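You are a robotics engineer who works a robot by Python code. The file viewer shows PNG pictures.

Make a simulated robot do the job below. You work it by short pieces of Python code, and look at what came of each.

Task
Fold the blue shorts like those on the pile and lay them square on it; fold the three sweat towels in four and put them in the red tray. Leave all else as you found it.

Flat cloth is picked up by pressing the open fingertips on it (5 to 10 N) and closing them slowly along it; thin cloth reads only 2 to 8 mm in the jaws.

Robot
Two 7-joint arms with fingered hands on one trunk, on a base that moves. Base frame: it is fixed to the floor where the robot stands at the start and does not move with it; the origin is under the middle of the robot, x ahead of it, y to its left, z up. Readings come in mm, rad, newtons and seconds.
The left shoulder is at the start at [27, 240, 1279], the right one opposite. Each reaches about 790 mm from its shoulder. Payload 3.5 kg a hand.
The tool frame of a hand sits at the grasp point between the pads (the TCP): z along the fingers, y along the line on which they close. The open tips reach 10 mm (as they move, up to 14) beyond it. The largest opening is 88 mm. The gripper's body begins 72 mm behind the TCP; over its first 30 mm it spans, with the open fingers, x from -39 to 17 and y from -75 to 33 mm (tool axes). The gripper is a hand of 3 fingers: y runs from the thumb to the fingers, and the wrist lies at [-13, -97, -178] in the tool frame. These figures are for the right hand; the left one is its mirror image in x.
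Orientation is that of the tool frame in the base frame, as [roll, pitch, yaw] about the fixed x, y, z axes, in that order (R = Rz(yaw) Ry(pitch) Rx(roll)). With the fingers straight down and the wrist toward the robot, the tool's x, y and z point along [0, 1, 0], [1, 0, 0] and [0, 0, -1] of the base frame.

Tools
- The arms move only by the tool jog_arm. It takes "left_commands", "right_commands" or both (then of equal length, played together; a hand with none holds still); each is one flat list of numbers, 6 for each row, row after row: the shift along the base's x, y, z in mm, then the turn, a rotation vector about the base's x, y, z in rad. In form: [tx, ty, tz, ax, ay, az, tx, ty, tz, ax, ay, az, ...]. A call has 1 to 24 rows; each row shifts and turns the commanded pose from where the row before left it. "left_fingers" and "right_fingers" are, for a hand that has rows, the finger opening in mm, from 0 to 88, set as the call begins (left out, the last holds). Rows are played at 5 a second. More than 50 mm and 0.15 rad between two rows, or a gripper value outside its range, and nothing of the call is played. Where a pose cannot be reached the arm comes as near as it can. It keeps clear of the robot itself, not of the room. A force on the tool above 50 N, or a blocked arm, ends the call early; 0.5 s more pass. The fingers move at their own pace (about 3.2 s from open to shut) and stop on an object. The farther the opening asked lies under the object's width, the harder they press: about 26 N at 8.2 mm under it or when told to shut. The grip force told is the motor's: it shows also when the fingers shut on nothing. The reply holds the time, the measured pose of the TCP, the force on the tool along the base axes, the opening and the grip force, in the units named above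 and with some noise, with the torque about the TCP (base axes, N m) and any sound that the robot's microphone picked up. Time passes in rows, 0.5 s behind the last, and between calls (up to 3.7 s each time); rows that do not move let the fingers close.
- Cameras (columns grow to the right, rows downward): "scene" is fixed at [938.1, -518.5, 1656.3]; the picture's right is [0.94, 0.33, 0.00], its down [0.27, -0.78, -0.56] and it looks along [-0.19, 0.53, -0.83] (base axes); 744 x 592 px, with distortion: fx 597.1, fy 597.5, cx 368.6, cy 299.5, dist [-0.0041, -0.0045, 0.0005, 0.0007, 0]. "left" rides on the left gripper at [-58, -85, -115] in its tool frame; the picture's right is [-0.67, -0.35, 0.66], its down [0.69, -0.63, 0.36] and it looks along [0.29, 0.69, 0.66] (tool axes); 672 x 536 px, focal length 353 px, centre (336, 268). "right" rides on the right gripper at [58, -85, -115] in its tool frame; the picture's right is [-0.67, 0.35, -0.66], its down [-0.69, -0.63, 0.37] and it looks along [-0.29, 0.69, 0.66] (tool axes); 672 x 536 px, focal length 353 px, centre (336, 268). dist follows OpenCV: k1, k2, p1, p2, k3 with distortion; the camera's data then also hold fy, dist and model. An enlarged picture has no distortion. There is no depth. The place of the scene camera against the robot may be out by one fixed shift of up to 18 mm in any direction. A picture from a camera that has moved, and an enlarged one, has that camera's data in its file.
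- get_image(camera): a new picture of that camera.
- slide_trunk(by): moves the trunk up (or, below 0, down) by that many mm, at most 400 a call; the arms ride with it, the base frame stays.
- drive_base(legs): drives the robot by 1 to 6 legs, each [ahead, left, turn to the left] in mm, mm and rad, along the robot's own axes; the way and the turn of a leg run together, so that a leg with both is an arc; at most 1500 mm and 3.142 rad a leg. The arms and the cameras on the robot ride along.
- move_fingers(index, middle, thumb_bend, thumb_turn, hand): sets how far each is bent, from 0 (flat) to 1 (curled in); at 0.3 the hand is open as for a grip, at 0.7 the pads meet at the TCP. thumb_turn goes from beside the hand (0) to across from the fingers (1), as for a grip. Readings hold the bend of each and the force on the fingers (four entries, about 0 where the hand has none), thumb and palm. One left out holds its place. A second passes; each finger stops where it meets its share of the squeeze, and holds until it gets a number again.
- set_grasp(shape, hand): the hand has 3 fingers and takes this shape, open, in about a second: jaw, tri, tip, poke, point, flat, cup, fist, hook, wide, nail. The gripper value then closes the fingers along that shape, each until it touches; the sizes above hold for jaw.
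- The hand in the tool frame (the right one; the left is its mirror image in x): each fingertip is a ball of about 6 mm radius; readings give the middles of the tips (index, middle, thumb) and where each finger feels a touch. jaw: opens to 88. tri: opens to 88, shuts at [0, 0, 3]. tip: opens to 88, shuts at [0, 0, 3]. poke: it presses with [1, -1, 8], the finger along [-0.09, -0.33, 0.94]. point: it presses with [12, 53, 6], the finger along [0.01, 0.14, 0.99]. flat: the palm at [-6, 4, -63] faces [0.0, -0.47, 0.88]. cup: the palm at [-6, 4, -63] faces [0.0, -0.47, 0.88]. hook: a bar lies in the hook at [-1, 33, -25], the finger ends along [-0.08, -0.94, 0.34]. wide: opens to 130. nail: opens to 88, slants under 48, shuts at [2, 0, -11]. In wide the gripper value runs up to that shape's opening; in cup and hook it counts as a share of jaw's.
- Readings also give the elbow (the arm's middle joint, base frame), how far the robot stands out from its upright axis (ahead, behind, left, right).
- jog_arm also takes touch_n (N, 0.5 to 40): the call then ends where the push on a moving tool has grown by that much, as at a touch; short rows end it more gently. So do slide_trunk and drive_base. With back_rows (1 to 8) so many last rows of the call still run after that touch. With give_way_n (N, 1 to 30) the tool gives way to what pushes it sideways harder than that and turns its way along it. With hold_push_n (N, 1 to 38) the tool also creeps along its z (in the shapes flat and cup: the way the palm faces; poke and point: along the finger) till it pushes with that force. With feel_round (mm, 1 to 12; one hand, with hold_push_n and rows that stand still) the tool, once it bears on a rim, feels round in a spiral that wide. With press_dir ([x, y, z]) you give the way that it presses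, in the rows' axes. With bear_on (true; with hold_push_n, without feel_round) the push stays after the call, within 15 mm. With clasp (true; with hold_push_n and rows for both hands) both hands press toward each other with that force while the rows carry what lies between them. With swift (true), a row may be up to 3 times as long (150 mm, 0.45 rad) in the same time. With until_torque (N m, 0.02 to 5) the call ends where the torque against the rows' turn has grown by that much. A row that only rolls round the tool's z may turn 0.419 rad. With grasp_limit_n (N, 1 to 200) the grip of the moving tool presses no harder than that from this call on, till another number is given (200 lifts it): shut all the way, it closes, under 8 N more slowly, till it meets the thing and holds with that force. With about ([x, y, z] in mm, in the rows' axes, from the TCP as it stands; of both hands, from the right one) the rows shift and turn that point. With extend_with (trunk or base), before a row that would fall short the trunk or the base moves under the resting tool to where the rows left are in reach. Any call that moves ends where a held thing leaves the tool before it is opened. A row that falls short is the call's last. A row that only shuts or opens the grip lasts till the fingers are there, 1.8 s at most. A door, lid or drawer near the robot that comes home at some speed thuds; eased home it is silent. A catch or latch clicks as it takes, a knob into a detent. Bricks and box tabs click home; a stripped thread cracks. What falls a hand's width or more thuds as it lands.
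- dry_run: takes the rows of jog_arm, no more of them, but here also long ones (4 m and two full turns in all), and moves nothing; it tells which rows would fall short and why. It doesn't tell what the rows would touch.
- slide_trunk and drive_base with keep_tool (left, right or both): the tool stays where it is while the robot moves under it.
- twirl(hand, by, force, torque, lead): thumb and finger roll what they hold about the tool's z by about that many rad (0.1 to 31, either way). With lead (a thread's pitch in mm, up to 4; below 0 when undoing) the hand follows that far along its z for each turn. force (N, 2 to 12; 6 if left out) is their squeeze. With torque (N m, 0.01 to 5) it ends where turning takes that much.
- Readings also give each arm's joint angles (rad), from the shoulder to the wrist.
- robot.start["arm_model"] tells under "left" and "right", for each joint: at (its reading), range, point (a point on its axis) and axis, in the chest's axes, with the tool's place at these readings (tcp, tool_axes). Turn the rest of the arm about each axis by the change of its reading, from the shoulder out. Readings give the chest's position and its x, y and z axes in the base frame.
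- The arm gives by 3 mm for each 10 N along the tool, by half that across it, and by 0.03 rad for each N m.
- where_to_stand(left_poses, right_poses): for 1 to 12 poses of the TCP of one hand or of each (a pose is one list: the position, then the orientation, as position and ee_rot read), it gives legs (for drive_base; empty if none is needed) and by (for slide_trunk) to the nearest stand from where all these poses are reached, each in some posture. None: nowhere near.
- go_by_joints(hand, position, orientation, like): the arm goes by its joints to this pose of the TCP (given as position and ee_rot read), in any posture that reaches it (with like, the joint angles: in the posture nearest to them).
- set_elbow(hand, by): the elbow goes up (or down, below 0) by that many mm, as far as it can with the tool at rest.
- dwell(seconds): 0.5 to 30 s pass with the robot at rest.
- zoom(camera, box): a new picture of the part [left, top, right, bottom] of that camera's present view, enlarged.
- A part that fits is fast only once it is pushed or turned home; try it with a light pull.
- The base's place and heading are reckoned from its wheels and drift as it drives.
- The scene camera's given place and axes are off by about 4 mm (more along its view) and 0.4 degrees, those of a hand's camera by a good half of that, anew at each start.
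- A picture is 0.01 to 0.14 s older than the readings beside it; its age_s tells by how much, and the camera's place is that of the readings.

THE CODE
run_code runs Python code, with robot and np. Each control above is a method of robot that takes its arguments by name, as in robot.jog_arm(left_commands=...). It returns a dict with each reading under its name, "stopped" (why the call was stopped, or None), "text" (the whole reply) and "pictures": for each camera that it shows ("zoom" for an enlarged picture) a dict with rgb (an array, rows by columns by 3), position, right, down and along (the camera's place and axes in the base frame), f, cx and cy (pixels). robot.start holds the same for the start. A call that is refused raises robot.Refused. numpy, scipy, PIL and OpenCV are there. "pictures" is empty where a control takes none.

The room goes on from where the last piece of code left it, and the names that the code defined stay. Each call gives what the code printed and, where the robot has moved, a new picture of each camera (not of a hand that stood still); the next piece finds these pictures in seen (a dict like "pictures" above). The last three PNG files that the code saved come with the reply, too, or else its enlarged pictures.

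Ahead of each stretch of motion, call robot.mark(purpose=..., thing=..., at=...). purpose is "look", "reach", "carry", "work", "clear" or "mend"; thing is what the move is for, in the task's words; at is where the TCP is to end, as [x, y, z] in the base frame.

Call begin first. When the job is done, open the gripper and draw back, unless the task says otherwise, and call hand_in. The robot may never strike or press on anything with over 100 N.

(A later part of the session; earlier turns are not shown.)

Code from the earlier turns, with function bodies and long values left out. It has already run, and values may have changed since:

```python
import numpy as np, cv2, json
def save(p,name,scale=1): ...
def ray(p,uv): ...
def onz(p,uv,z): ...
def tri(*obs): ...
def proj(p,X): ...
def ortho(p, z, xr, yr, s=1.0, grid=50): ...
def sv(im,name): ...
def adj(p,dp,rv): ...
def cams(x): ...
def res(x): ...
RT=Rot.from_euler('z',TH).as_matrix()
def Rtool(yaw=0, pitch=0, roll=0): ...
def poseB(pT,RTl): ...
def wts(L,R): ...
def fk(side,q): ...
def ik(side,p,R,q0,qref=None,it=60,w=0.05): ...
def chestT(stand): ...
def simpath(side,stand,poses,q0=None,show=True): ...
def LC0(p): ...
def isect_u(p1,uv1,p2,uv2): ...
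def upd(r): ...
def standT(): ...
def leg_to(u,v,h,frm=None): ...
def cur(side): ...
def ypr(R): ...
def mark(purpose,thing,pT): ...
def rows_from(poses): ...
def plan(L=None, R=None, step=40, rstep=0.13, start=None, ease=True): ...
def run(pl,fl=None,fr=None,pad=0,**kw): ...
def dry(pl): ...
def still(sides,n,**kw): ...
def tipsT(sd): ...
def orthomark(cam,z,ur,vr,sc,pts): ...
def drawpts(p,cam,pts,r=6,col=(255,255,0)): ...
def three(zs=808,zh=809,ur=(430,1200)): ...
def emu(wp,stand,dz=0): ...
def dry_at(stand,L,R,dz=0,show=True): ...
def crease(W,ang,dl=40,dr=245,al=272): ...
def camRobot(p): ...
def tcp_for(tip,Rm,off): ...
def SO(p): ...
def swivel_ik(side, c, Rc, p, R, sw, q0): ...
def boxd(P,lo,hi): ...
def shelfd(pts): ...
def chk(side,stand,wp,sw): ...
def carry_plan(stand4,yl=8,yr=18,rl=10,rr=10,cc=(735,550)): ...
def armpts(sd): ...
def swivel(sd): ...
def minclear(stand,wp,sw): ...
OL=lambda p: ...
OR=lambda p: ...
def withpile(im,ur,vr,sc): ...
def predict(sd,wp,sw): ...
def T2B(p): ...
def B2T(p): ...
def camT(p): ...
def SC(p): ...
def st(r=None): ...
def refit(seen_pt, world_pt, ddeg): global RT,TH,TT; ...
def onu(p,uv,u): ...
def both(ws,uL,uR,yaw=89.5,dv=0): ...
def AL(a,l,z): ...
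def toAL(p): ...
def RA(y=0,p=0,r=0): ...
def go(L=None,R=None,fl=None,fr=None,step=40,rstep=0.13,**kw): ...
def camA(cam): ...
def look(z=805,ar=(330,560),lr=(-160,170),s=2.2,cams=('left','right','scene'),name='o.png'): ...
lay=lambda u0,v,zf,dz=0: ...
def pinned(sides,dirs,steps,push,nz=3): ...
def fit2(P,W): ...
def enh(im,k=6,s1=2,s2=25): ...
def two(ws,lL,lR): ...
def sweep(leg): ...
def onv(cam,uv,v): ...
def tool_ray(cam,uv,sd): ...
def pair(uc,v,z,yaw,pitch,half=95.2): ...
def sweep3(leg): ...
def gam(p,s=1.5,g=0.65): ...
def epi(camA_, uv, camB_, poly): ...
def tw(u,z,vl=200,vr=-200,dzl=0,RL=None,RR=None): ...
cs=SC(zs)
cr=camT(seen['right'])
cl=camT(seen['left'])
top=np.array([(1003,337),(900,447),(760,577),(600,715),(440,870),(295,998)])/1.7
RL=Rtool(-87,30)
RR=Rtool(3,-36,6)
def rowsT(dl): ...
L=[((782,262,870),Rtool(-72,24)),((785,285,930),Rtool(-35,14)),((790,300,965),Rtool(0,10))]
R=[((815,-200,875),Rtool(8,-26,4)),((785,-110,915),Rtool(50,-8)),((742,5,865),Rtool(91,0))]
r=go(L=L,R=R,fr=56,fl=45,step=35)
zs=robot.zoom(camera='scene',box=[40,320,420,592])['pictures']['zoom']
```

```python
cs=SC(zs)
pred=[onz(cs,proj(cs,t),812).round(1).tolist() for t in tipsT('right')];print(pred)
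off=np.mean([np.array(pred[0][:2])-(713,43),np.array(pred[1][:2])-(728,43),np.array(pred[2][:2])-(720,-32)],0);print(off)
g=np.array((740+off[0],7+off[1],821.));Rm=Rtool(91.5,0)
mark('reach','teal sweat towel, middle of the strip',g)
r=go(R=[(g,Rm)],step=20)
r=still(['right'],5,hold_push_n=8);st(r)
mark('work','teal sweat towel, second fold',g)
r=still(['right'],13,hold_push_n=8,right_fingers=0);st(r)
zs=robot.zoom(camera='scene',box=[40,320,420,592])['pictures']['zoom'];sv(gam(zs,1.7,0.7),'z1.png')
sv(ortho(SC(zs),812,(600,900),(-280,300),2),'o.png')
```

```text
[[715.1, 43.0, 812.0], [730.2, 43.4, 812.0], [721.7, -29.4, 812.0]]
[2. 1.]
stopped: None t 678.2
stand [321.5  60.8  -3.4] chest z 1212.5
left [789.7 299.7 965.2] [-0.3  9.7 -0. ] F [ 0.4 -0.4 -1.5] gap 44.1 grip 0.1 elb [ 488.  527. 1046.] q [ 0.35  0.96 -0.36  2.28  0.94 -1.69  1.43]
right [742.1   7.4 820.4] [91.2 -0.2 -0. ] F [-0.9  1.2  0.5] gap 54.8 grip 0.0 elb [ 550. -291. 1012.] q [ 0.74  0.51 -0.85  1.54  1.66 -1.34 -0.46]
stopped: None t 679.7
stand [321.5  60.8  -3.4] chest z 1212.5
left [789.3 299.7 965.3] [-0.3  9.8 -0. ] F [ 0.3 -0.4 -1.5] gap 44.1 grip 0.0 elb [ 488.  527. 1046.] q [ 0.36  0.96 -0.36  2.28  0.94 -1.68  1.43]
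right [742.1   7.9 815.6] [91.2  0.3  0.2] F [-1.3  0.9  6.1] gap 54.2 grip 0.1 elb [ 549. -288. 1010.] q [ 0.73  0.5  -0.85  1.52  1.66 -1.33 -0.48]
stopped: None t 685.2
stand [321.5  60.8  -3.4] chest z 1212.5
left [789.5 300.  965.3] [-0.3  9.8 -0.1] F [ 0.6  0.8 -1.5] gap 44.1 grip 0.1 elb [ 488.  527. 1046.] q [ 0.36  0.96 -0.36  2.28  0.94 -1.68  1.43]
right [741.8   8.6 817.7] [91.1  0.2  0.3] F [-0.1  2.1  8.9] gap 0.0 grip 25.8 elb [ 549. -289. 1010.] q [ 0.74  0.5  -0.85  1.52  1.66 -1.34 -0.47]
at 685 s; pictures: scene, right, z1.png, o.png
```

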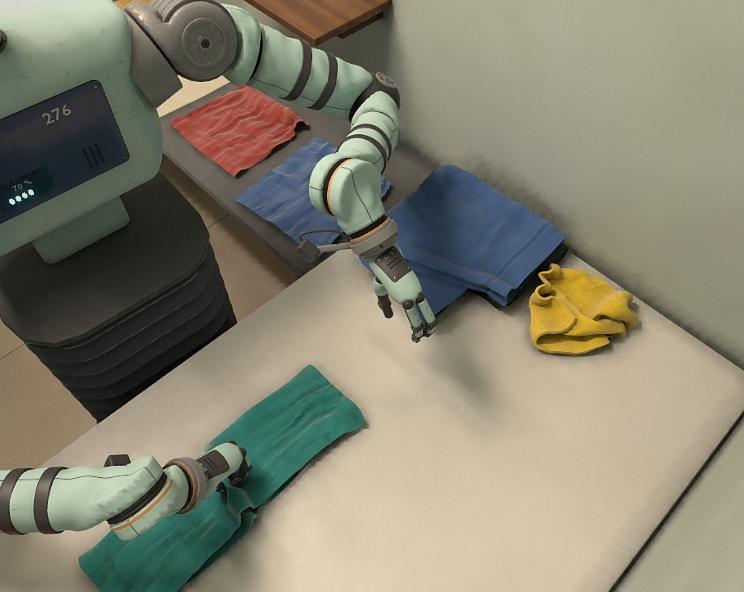

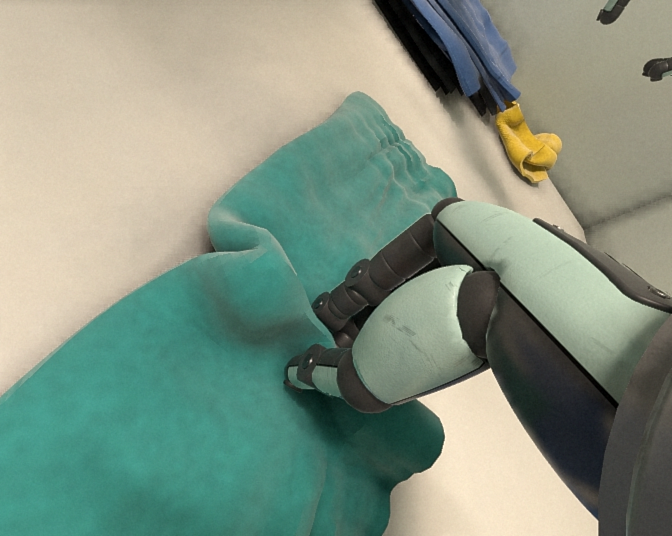

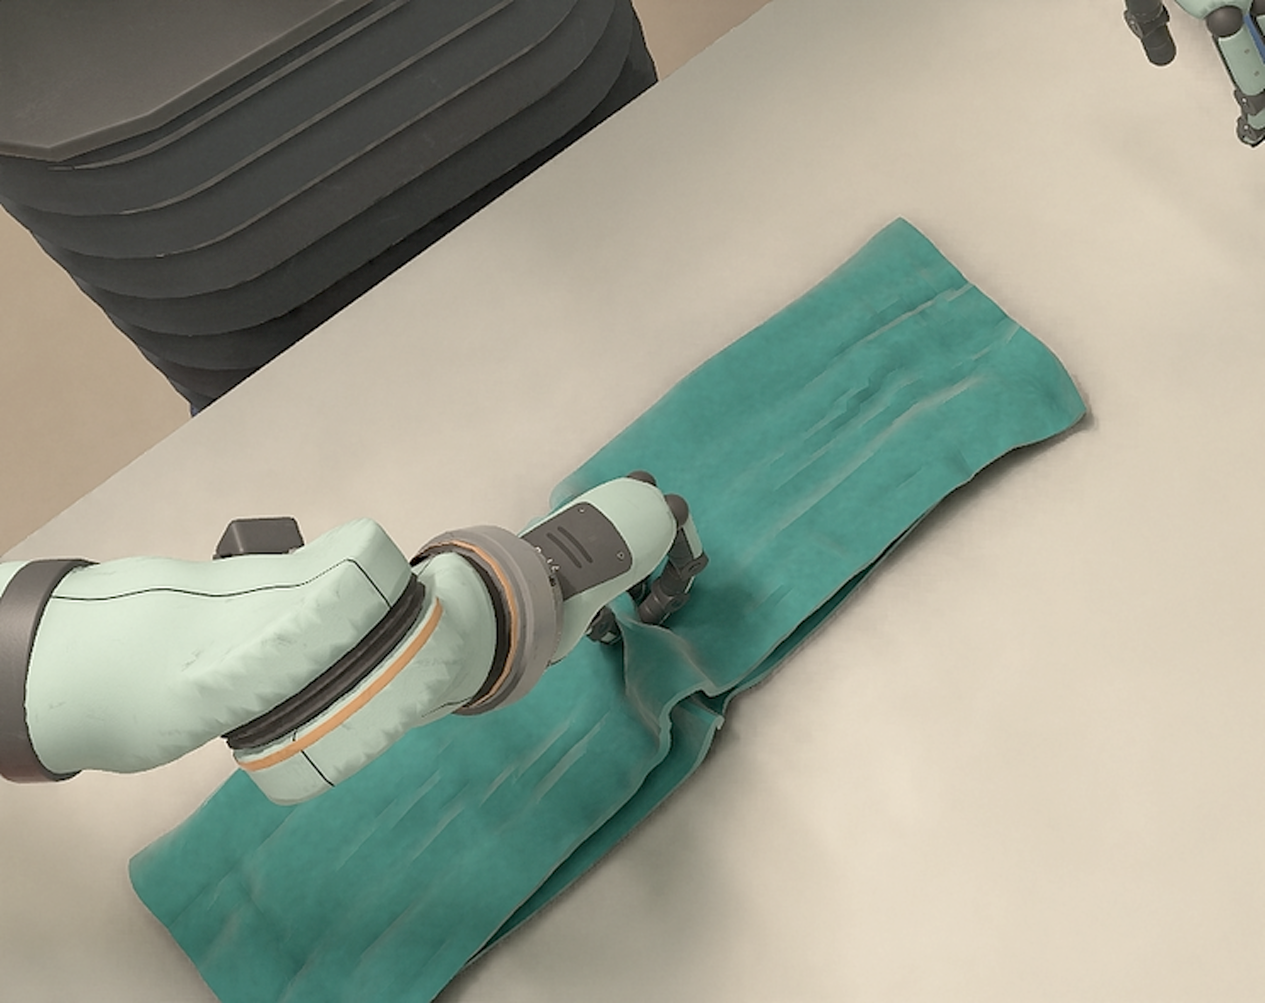

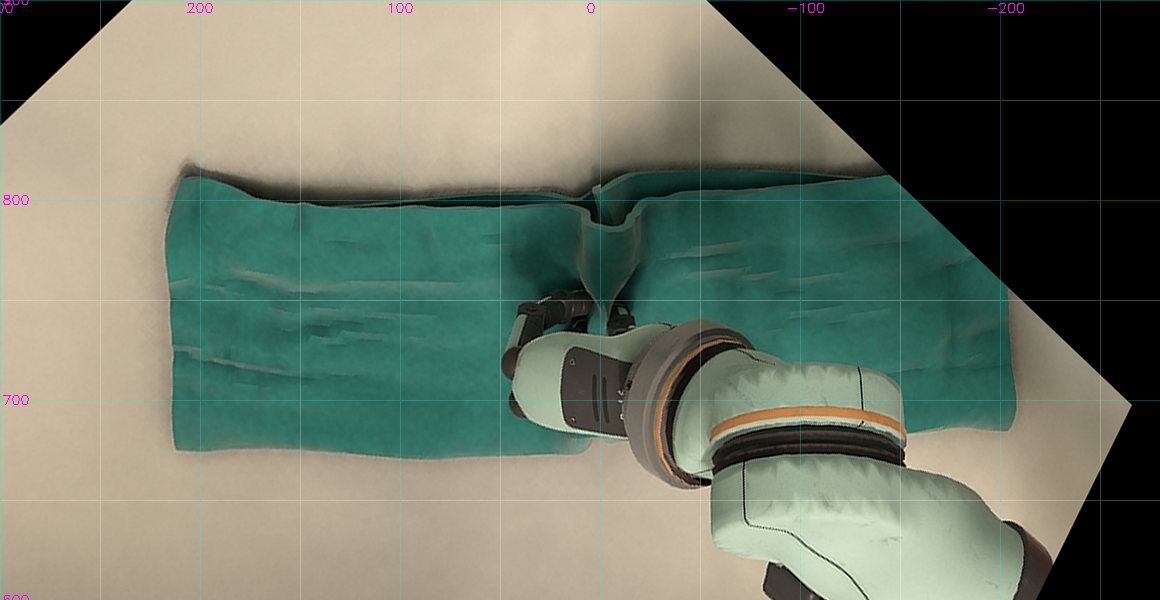

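```python
import inspect
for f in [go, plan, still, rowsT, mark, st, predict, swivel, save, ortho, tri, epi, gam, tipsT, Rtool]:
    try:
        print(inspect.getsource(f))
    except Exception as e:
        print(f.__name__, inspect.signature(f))
print(cur)
a=robot.get_image(camera='scene'); b=robot.get_image(camera='right'); c=robot.get_image(camera='left')
save(a['pictures']['scene'],'a.png',1.5); save(b['pictures']['right'],'b.png',1.3); save(c['pictures']['left'],'c.png',1.3)
```

```text
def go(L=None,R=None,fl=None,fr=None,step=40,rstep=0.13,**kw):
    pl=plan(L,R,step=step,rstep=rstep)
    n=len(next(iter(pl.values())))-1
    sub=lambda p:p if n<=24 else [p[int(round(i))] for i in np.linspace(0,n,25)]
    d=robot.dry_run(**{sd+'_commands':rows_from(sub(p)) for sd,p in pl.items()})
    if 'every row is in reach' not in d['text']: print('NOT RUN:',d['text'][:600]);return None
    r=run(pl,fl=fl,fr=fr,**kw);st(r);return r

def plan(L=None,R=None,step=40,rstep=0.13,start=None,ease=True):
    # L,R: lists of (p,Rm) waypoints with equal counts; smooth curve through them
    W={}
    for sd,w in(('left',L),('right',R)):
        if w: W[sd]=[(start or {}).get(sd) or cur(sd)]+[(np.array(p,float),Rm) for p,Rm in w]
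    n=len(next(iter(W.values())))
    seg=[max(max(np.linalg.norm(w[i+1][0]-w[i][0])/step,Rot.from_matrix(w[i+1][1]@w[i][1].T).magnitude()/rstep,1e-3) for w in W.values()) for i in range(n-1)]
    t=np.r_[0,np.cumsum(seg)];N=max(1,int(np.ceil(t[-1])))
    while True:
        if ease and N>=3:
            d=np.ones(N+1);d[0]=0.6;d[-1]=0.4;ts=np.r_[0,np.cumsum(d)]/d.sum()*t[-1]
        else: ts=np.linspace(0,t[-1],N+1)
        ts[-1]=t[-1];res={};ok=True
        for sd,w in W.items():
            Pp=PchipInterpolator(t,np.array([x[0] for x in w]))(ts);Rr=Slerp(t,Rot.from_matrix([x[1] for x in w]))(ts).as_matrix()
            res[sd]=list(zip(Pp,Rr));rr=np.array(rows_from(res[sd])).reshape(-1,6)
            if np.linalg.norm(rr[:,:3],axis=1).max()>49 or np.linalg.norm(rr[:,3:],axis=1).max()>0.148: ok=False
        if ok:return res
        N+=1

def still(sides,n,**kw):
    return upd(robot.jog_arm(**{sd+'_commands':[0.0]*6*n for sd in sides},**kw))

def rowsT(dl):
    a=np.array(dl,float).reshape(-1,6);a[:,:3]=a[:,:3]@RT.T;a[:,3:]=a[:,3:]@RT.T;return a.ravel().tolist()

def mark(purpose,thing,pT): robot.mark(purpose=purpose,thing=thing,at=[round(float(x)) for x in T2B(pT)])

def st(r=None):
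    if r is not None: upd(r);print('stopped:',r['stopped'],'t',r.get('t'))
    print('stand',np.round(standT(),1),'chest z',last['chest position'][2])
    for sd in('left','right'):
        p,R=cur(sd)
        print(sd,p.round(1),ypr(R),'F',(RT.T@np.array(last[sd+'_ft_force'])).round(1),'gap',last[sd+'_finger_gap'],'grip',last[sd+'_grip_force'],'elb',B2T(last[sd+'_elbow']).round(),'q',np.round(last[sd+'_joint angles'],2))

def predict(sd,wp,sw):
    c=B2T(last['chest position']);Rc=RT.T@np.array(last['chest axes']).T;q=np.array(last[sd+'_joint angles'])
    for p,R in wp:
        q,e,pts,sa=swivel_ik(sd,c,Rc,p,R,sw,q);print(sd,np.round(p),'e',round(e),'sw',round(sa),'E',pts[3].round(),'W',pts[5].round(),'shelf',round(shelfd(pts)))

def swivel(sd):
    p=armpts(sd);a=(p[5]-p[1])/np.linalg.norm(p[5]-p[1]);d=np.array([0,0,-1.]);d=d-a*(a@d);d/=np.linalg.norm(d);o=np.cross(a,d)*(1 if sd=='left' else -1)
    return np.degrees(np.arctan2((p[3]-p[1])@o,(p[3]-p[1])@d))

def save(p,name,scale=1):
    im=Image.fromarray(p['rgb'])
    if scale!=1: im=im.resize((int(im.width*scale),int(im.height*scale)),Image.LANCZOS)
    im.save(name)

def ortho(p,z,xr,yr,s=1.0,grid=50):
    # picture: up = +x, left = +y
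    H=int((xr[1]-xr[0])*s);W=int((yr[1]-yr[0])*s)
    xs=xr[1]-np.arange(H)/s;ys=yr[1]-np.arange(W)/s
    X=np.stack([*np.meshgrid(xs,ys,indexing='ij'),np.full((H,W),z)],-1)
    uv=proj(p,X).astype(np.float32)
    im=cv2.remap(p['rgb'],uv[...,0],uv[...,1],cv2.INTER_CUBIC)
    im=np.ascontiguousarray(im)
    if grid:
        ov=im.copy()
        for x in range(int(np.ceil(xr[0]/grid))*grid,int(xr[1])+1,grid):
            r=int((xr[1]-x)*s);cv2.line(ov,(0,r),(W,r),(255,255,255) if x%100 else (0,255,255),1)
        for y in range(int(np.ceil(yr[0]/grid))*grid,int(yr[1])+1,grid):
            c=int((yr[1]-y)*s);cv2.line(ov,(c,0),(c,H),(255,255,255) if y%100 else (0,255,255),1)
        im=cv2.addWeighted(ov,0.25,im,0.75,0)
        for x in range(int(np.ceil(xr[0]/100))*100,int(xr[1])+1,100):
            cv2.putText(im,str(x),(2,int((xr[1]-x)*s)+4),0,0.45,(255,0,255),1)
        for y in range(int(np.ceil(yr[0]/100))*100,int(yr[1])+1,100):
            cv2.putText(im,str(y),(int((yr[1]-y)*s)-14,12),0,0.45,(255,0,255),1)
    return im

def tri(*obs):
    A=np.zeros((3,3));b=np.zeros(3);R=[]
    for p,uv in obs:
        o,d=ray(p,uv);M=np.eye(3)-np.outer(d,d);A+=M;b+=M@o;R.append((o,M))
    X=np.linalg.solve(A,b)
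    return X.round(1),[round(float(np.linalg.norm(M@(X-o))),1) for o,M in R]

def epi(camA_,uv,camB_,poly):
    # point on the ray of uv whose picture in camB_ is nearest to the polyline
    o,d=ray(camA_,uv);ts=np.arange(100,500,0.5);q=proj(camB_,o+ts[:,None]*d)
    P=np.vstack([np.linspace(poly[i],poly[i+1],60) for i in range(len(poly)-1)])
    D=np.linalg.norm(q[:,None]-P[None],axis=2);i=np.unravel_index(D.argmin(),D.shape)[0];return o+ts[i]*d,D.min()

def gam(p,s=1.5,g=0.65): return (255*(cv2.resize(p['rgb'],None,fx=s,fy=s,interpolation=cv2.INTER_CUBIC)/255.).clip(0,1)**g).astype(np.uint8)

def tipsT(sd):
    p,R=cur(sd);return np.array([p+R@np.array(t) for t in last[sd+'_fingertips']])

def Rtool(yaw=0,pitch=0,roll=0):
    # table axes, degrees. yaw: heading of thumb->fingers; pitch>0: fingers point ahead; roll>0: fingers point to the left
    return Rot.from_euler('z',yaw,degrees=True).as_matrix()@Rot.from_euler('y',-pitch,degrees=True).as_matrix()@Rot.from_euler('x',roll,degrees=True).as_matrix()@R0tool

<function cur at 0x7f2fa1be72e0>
at 685 s; pictures: a.png, b.png, c.png
```

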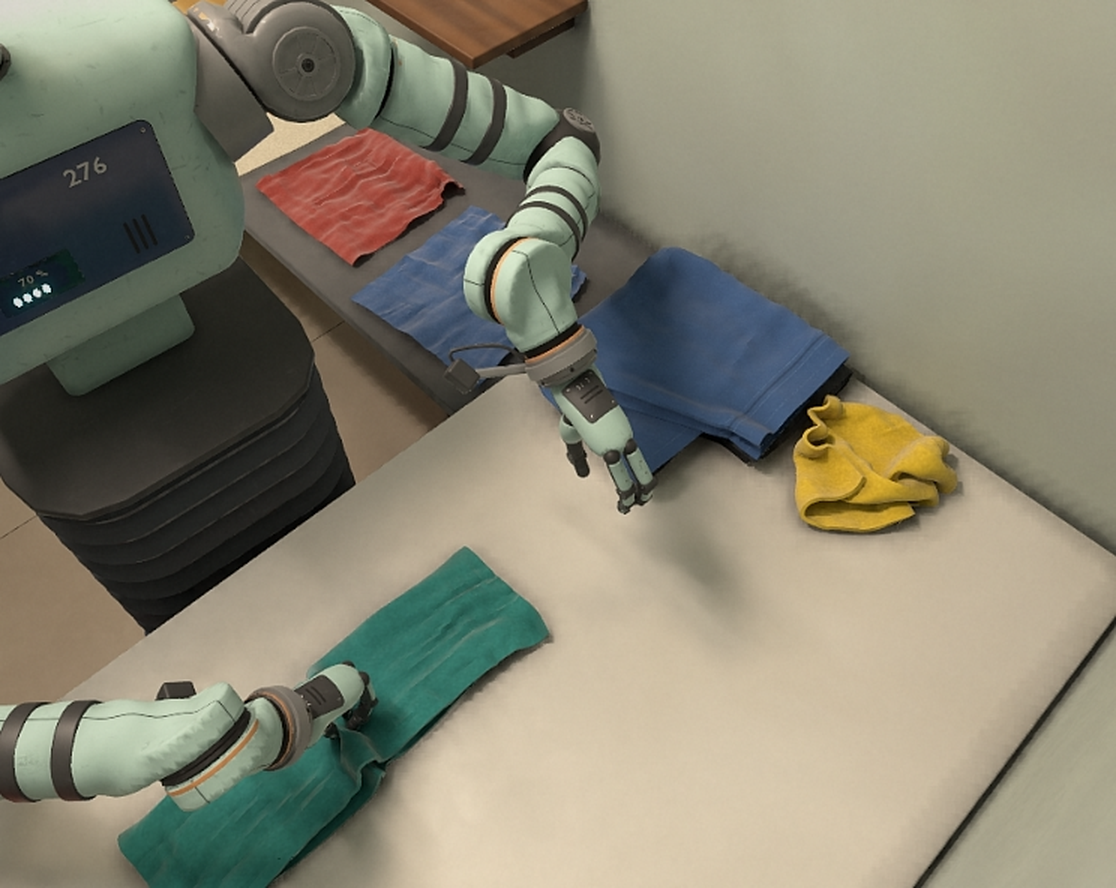

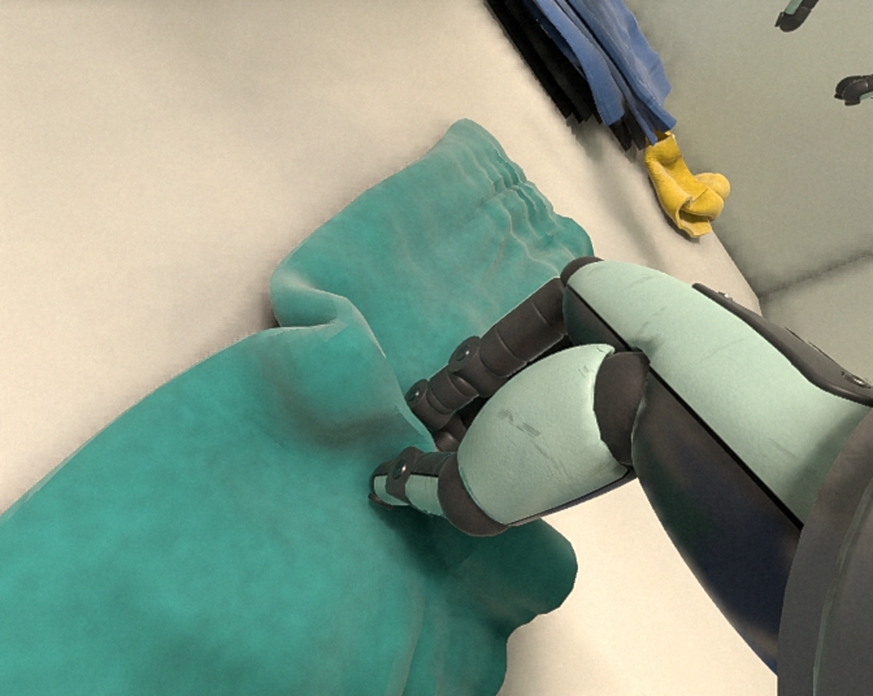

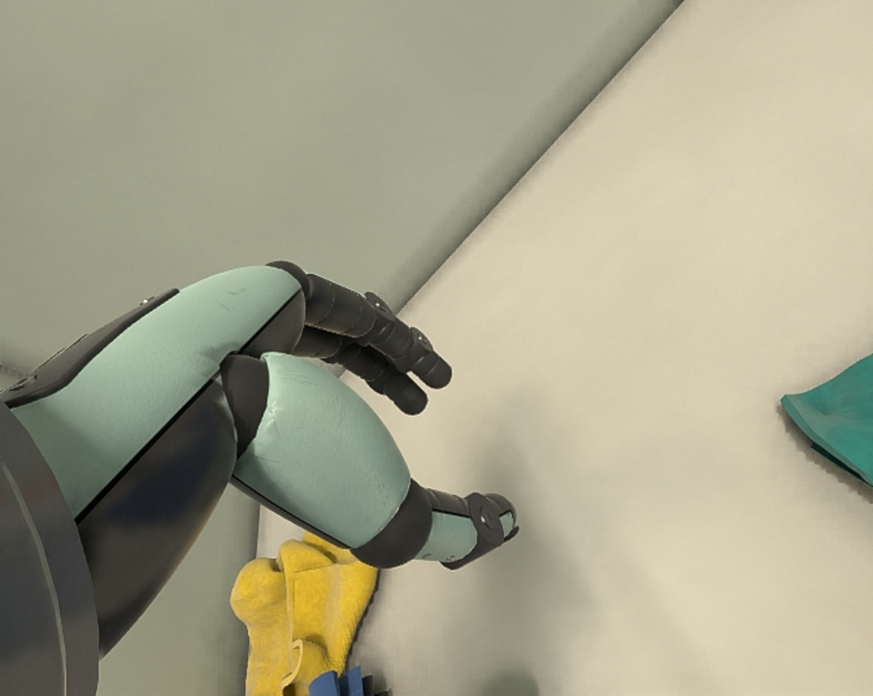

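```python
p,R=cur('right')
mark('work','teal sweat towel',(742,8,920))
r=go(R=[((742,8,850),R),((742,8,920),Rtool(90,0))],step=20)
```

```text
stopped: None t 686.9
stand [321.5  60.8  -3.4] chest z 1212.5
left [790.  300.2 965.4] [-0.3  9.7 -0. ] F [ 0.9  0.6 -0.7] gap 44.1 grip 0.2 elb [ 488.  527. 1046.] q [ 0.35  0.96 -0.36  2.28  0.94 -1.68  1.43]
right [742.1   7.  916.8] [90.5 -0.3 -0.1] F [0.6 1.1 0.2] gap 0.0 grip 26.2 elb [ 577. -314. 1059.] q [ 0.88  0.62 -0.84  1.74  1.8  -1.45 -0.2 ]
at 687 s; pictures: scene, right
```

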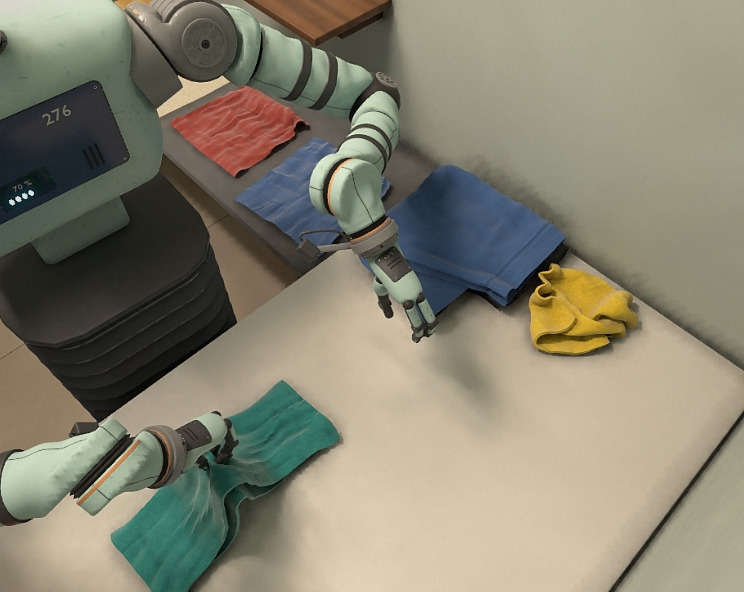

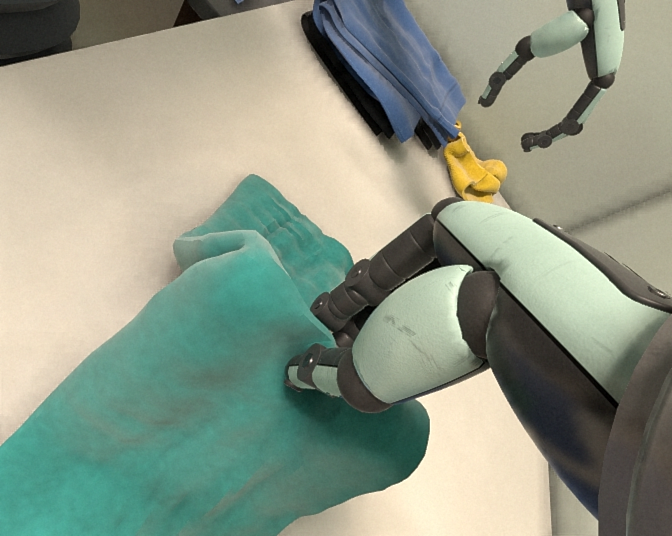

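```python
z=robot.zoom(camera='scene',box=[90,370,360,592]); save(z['pictures']['zoom'],'a.png',1.3)
c=robot.get_image(camera='left'); save(c['pictures']['left'],'c.png',1.3)
```

```text
at 687 s; pictures: a.png, c.png
```

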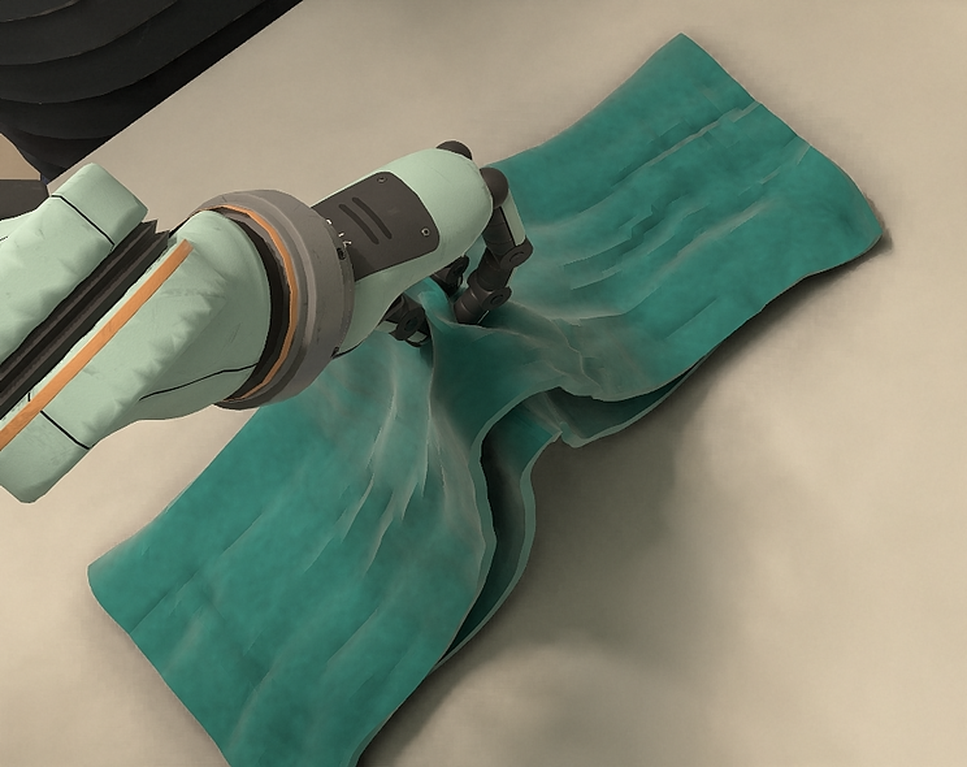

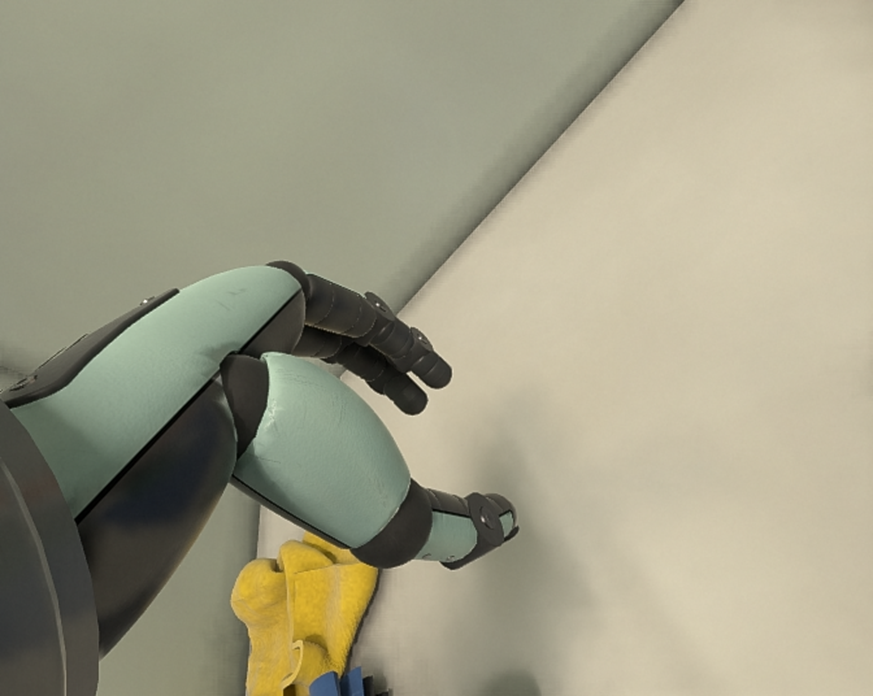

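```python
wp=[((742,7,1000),Rtool(90,0)),((740,0,1060),Rtool(85,0)),((730,-70,1100),Rtool(45,0)),((715,-150,1105),Rtool(10,0))]
predict('right',wp,swivel('right'))
print(swivel('right'))
pl=plan(R=wp,step=25,rstep=0.11);print(len(pl['right']))
p=pl['right']
d=robot.dry_run(right_commands=rows_from([p[int(round(i))] for i in np.linspace(0,len(p)-1,min(len(p),25))]));print(d['text'][:400])
```

```text
right [ 742    7 1000] e 0 sw 61 E [ 598. -314. 1091.] W [ 755.  -90. 1178.] shelf 744
right [ 740    0 1060] e 0 sw 61 E [ 607. -321. 1119.] W [ 744.  -98. 1238.] shelf 744
right [ 730  -70 1100] e 0 sw 61 E [ 573. -374. 1131.] W [ 671. -147. 1278.] shelf 744
right [ 715 -150 1105] e 0 sw 61 E [ 536. -407. 1131.] W [ 622. -179. 1283.] shelf 744
61.15965821377924
20
every row is in reach
right fingertips at the last pose, as now bent (base frame): [[564.0, -472.0, 1102.0], [559.0, -486.0, 1101.0], [547.0, -474.0, 1102.0]]
at 687 s; pictures: scene
```

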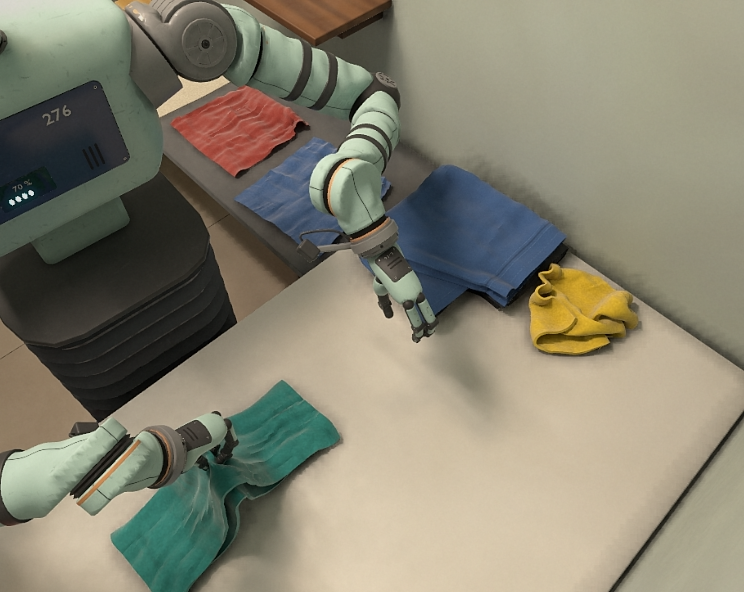

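```python
wp=[((742,7,1000),Rtool(90,0)),((740,0,1060),Rtool(85,0)),((733,-50,1095),Rtool(52,0)),((722,-105,1105),Rtool(20,0))]
mark('carry','teal sweat towel',wp[-1][0])
r=go(R=wp,step=25,rstep=0.11)
z=robot.zoom(camera='scene',box=[0,330,330,592]); save(z['pictures']['zoom'],'a.png',1.3)
c=robot.get_image(camera='left'); save(c['pictures']['left'],'c.png',1.0)
print(swivel('right'))
```

```text
stopped: None t 691.7
stand [321.5  60.8  -3.4] chest z 1212.3
left [790.  299.7 965.5] [-0.3  9.7 -0. ] F [ 0.5  0.5 -0.9] gap 44.1 grip 0.1 elb [ 488.  527. 1046.] q [ 0.36  0.96 -0.36  2.28  0.94 -1.68  1.43]
right [ 721.8 -104.4 1104.6] [20.   0.3  0. ] F [0.6 2.1 0.5] gap 0.0 grip 26.2 elb [ 544. -419. 1234.] q [ 1.26  1.23 -0.84  2.36  1.7  -1.64  1.51]
84.90468284526439
at 694 s; pictures: scene, right, a.png, c.png
```

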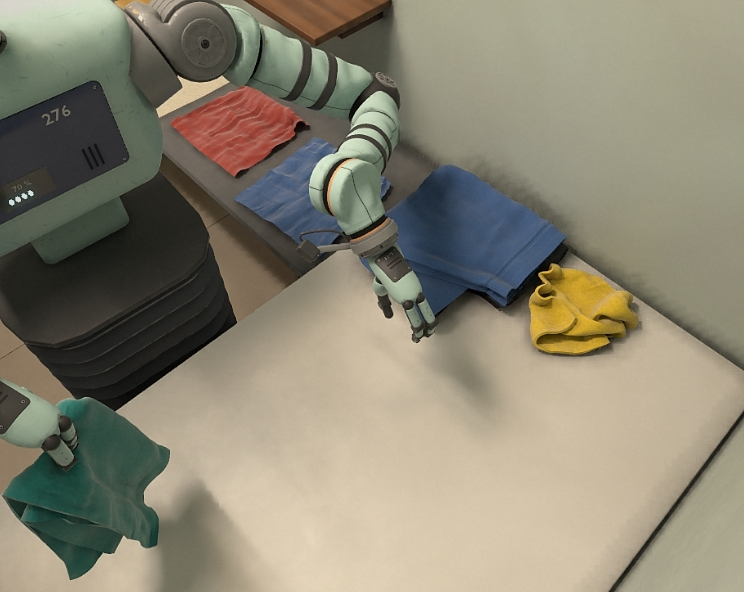

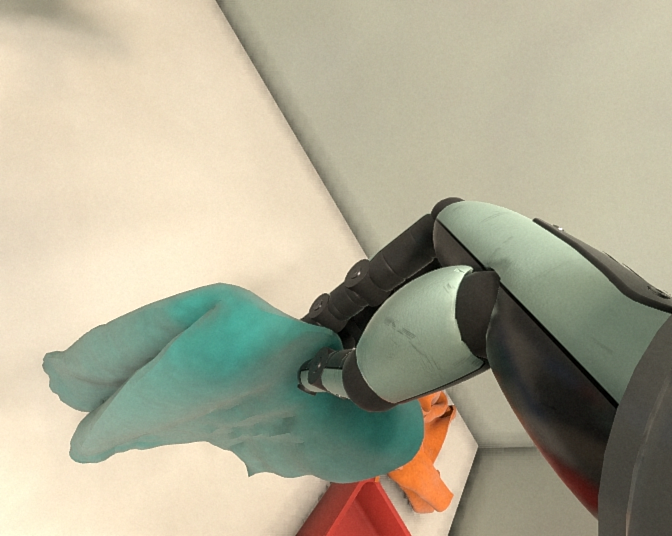

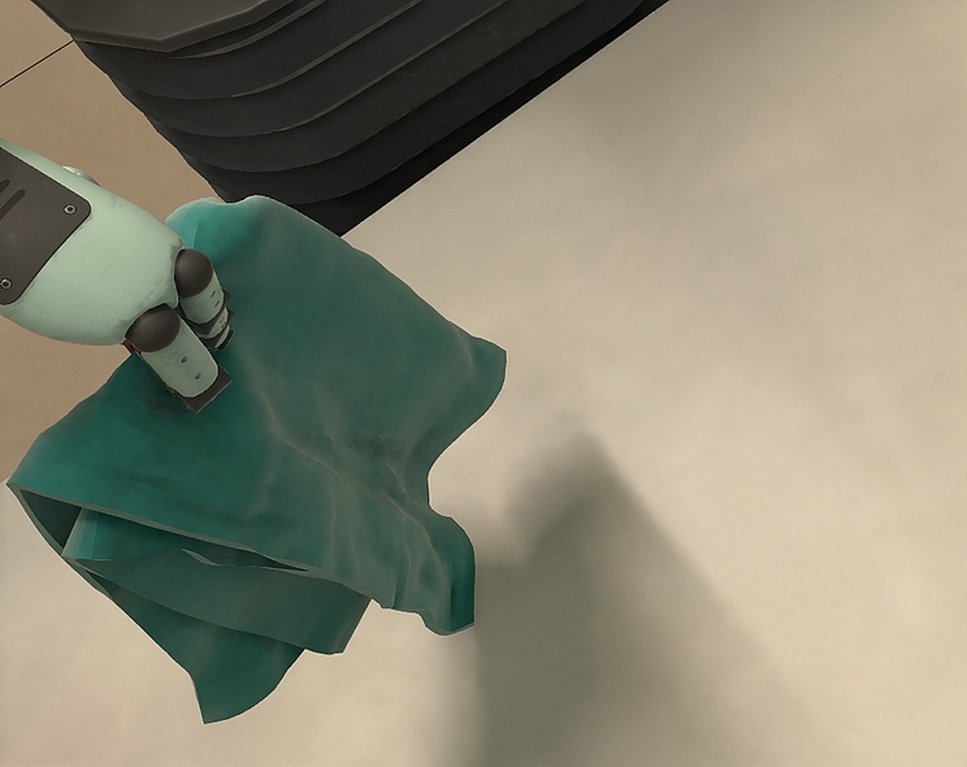

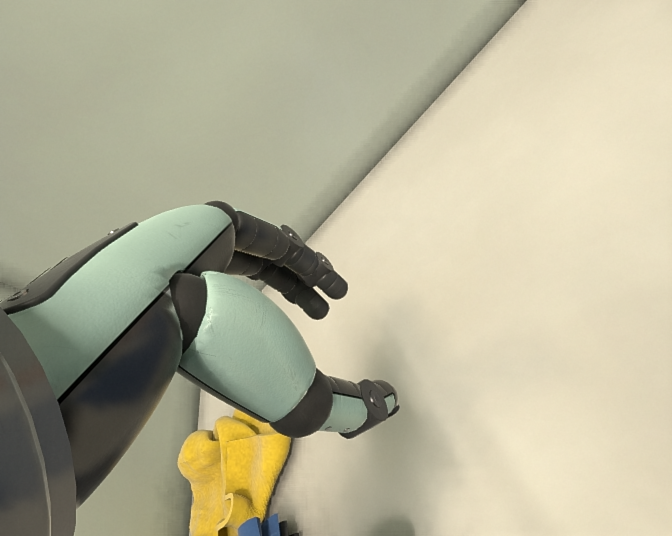

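```python
cs=SC(seen['scene']);cr=camT(seen['right'])
print(tri((cs,(170,450)),(cr,(44,357))))
print(tri((cs,(118,552)),(cr,(248,476))),tri((cs,(72,578)),(cr,(248,476))))
for px in [(170,450),(158,545),(72,578),(118,552)]:
    print(px,[np.round(onz(cs,px,z)) for z in (870,890,910)])
wp=[((690,-230,1110),Rtool(0,-5)),((590,-370,1110),Rtool(0,-12)),((480,-441,1085),Rtool(0,-20)),((455,-441,990),Rtool(0,-20)),((490,-441,925),Rtool(0,-20)),((600,-441,890),Rtool(0,-20)),((720,-441,868),Rtool(0,-20)),((820,-441,835),Rtool(0,-20))]
for sw in (85,60,40): predict('right',wp,sw)
```

```text
(array([675.7, -32.3, 877.5]), [0.1, 0.1])
(array([ 746.7, -173. ,  911. ]), [26.7, 26.7]) (array([ 743.5, -202.2,  906.6]), [0.0, 0.0])
(170, 450) [array([672., -32., 870.]), array([682., -32., 890.]), array([692., -33., 910.])]
(158, 545) [array([ 767., -112.,  870.]), array([ 775., -110.,  890.]), array([ 783., -108.,  910.])]
(72, 578) [array([ 728., -210.,  870.]), array([ 736., -206.,  890.]), array([ 745., -201.,  910.])]
(118, 552) [array([ 740., -153.,  870.]), array([ 748., -150.,  890.]), array([ 757., -147.,  910.])]
right [ 690 -230 1110] e 0 sw 85 E [ 440. -469. 1243.] W [ 609. -243. 1296.] shelf 745
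right [ 590 -370 1110] e 0 sw 85 E [ 257. -455. 1268.] W [ 532. -383. 1304.] shelf 743
right [ 480 -441 1085] e 15 sw 101 E [ 198. -411. 1322.] W [ 479. -459. 1285.] shelf 744
right [ 455 -441  990] e 5 sw 123 E [ 208. -400. 1359.] W [ 433. -456. 1188.] shelf 745
right [ 490 -441  925] e 1 sw 103 E [ 201. -429. 1244.] W [ 461. -454. 1125.] shelf 743
right [ 600 -441  890] e 0 sw 85 E [ 287. -470. 1141.] W [ 570. -454. 1090.] shelf 744
right [ 720 -441  868] e 0 sw 85 E [ 409. -465. 1129.] W [ 690. -454. 1068.] shelf 745
right [ 820 -441  835] e 0 sw 85 E [ 517. -416. 1117.] W [ 790. -454. 1035.] shelf 745
right [ 690 -230 1110] e 0 sw 60 E [ 479. -445. 1138.] W [ 609. -243. 1296.] shelf 745
right [ 590 -370 1110] e 0 sw 60 E [ 306. -475. 1153.] W [ 532. -383. 1304.] shelf 744
right [ 480 -441 1085] e 0 sw 60 E [ 198. -442. 1147.] W [ 450. -454. 1285.] shelf 744
right [ 455 -441  990] e 0 sw 60 E [ 162. -397. 1090.] W [ 425. -454. 1190.] shelf 744
right [ 490 -441  925] e 0 sw 60 E [ 186. -396. 1061.] W [ 460. -454. 1125.] shelf 744
right [ 600 -441  890] e 0 sw 60 E [ 286. -431. 1051.] W [ 570. -454. 1090.] shelf 744
right [ 720 -441  868] e 0 sw 60 E [ 403. -434. 1056.] W [ 690. -454. 1068.] shelf 745
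right [ 820 -441  835] e 0 sw 60 E [ 511. -397. 1072.] W [ 790. -454. 1035.] shelf 745
right [ 690 -230 1110] e 0 sw 46 E [ 503. -411. 1088.] W [ 609. -243. 1295.] shelf 745
right [ 590 -370 1110] e 0 sw 40 E [ 360. -456. 1086.] W [ 532. -383. 1304.] shelf 745
right [ 480 -441 1085] e 0 sw 43 E [ 243. -439. 1086.] W [ 450. -454. 1285.] shelf 744
right [ 455 -441  990] e 0 sw 40 E [ 210. -374. 1017.] W [ 425. -454. 1190.] shelf 744
right [ 490 -441  925] e 0 sw 40 E [ 224. -356.  992.] W [ 460. -454. 1125.] shelf 744
right [ 600 -441  890] e 0 sw 40 E [ 309. -386.  991.] W [ 570. -454. 1090.] shelf 745
right [ 720 -441  868] e 0 sw 40 E [ 415. -394. 1008.] W [ 690. -454. 1068.] shelf 745
right [ 820 -441  835] e 0 sw 40 E [ 515. -371. 1043.] W [ 790. -454. 1035.] shelf 745
at 694 s; pictures: none, as the robot has not moved
```

```python
wp=[((680,-230,1115),Rtool(3,-5)),((585,-360,1115),Rtool(0,-12)),((485,-432,1090),Rtool(0,-18)),((462,-441,1020),Rtool(0,-20)),((495,-441,958),Rtool(0,-20)),((560,-441,912),Rtool(0,-20)),((640,-441,890),Rtool(0,-20))]
mark('carry','teal sweat towel',(820,-441,835))
r=go(R=wp,step=32,rstep=0.11)
print(swivel('right'))
```

```text
stopped: None t 700.7
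stand [321.5  60.8  -3.4] chest z 1212.9
left [789.7 299.4 965.7] [-0.3  9.7 -0. ] F [ 0.9 -0.5 -1.3] gap 44.1 grip 0.1 elb [ 488.  527. 1046.] q [ 0.35  0.96 -0.36  2.27  0.94 -1.68  1.42]
right [ 639.4 -440.8  890.3] [ -0.  -20.   -0.2] F [-0.2 -0.1  0.8] gap 0.0 grip 26.3 elb [ 373. -350.  963.] q [ 0.11  0.55  0.54  1.86  1.5  -2.34  0.55]
26.730841674342944
at 701 s; pictures: scene, right
```

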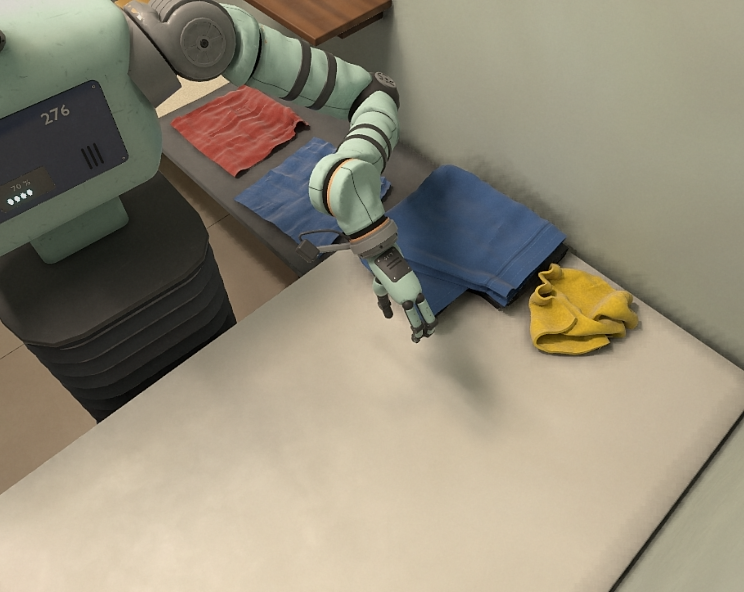

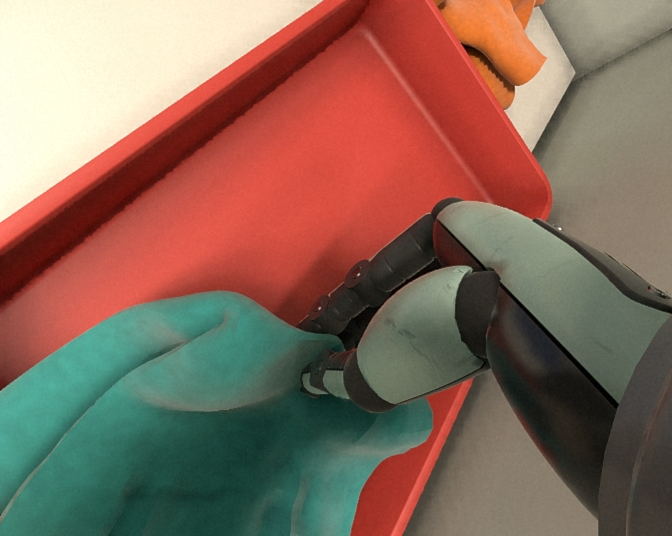

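```python
cr=camT(seen['right']);im=seen['right']['rgb'].copy()
def drawpoly(im,cam,P,col=(0,255,255),closed=True,s=1):
    P=np.array(P,float);n=len(P)
    for i in range(n if closed else n-1):
        q=proj(cam,np.linspace(P[i],P[(i+1)%n],40))
        o=cam['position'] if 'position' in cam else None
        X=np.linspace(P[i],P[(i+1)%n],40);ok=((X-np.array(cam['position']))@np.array(cam['along']))>10
        for a,b,k1,k2 in zip(q[:-1],q[1:],ok[:-1],ok[1:]):
            if k1 and k2 and np.abs(np.r_[a,b]).max()<5000: cv2.line(im,tuple(int(x*s) for x in a),tuple(int(x*s) for x in b),col,1)
TRAY=[(531,-326,862),(895,-326,862),(895,-560,862),(531,-560,862)]
drawpoly(im,cr,TRAY)
sv(im,'a.png')
print(onz(cr,(225,293),880),onz(cr,(430,420),880))
```

```text
[ 627.76477447 -400.67686273  880.        ] [ 648.81920603 -526.52159517  880.        ]
at 701 s; pictures: a.png
```

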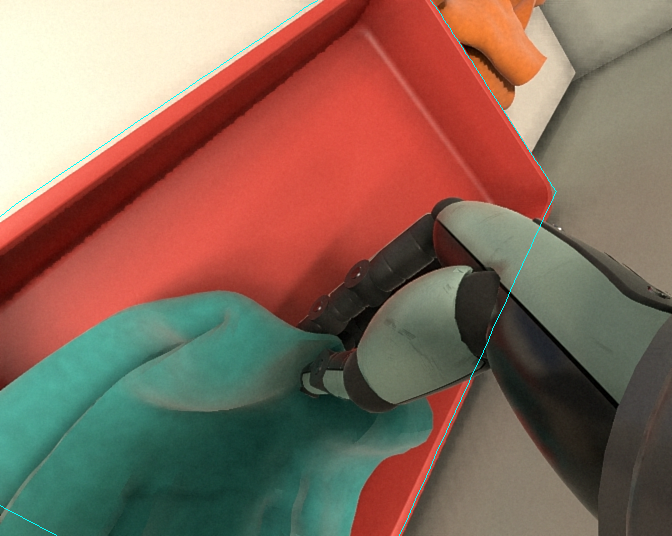

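```python
wp=[((730,-432,874),Rtool(0,-24)),((785,-427,852),Rtool(0,-28)),((815,-425,830),Rtool(0,-30))]
mark('carry','teal sweat towel',wp[-1][0])
r=go(R=wp,step=22,rstep=0.11)
```

```text
stopped: None t 704.0
stand [321.5  60.8  -3.4] chest z 1212.5
left [789.6 299.6 965.7] [-0.3  9.8 -0. ] F [ 0.3 -0.3 -0.6] gap 44.1 grip 0.1 elb [ 487.  527. 1046.] q [ 0.35  0.96 -0.36  2.28  0.94 -1.68  1.43]
right [ 815.2 -425.9  829.9] [ -0.1 -29.9  -0.2] F [-0.9  1.2  1.5] gap 0.0 grip 25.7 elb [ 551. -331. 1041.] q [ 0.74  0.58  0.18  0.84  1.01 -1.84  0.24]
at 704 s; pictures: scene, right
```

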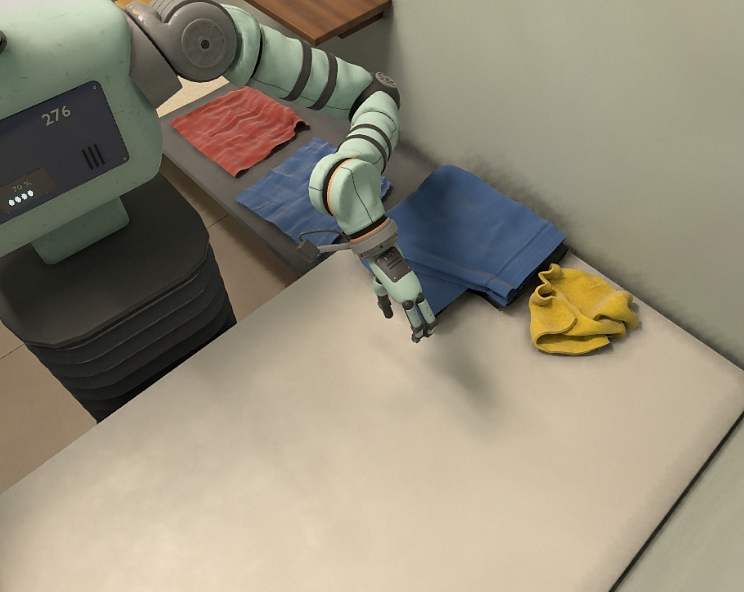

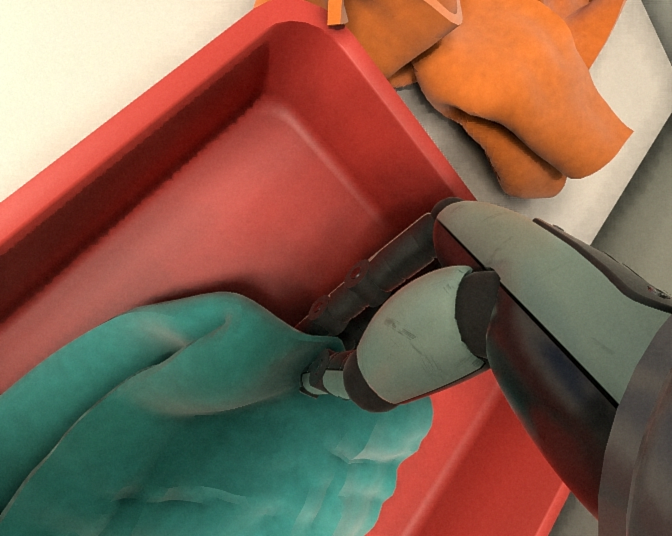

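```python
O1=camT(seen['right'])
mark('clear','teal sweat towel',(835,-385,960))
r=still(['right'],4,right_fingers=30)
wp=[((828,-424,858),Rtool(0,-28)),((835,-410,915),Rtool(0,-20)),((825,-370,965),Rtool(0,-12))]
r=go(R=wp,step=25,rstep=0.11)
```

```text
stopped: None t 707.5
stand [321.5  60.8  -3.4] chest z 1212.5
left [790.1 299.7 965.4] [-0.3  9.7 -0. ] F [ 0.4 -0.4 -0.6] gap 44.1 grip 0.1 elb [ 488.  527. 1046.] q [ 0.35  0.96 -0.36  2.28  0.94 -1.68  1.43]
right [ 824.6 -368.9  964.9] [ -0.2 -12.1   0. ] F [-0.8 -0.  -0.3] gap 31.3 grip 0.1 elb [ 527. -323. 1011.] q [ 0.64  0.51  0.31  1.54  1.24 -2.24  0.64]
at 708 s; pictures: scene, right
```

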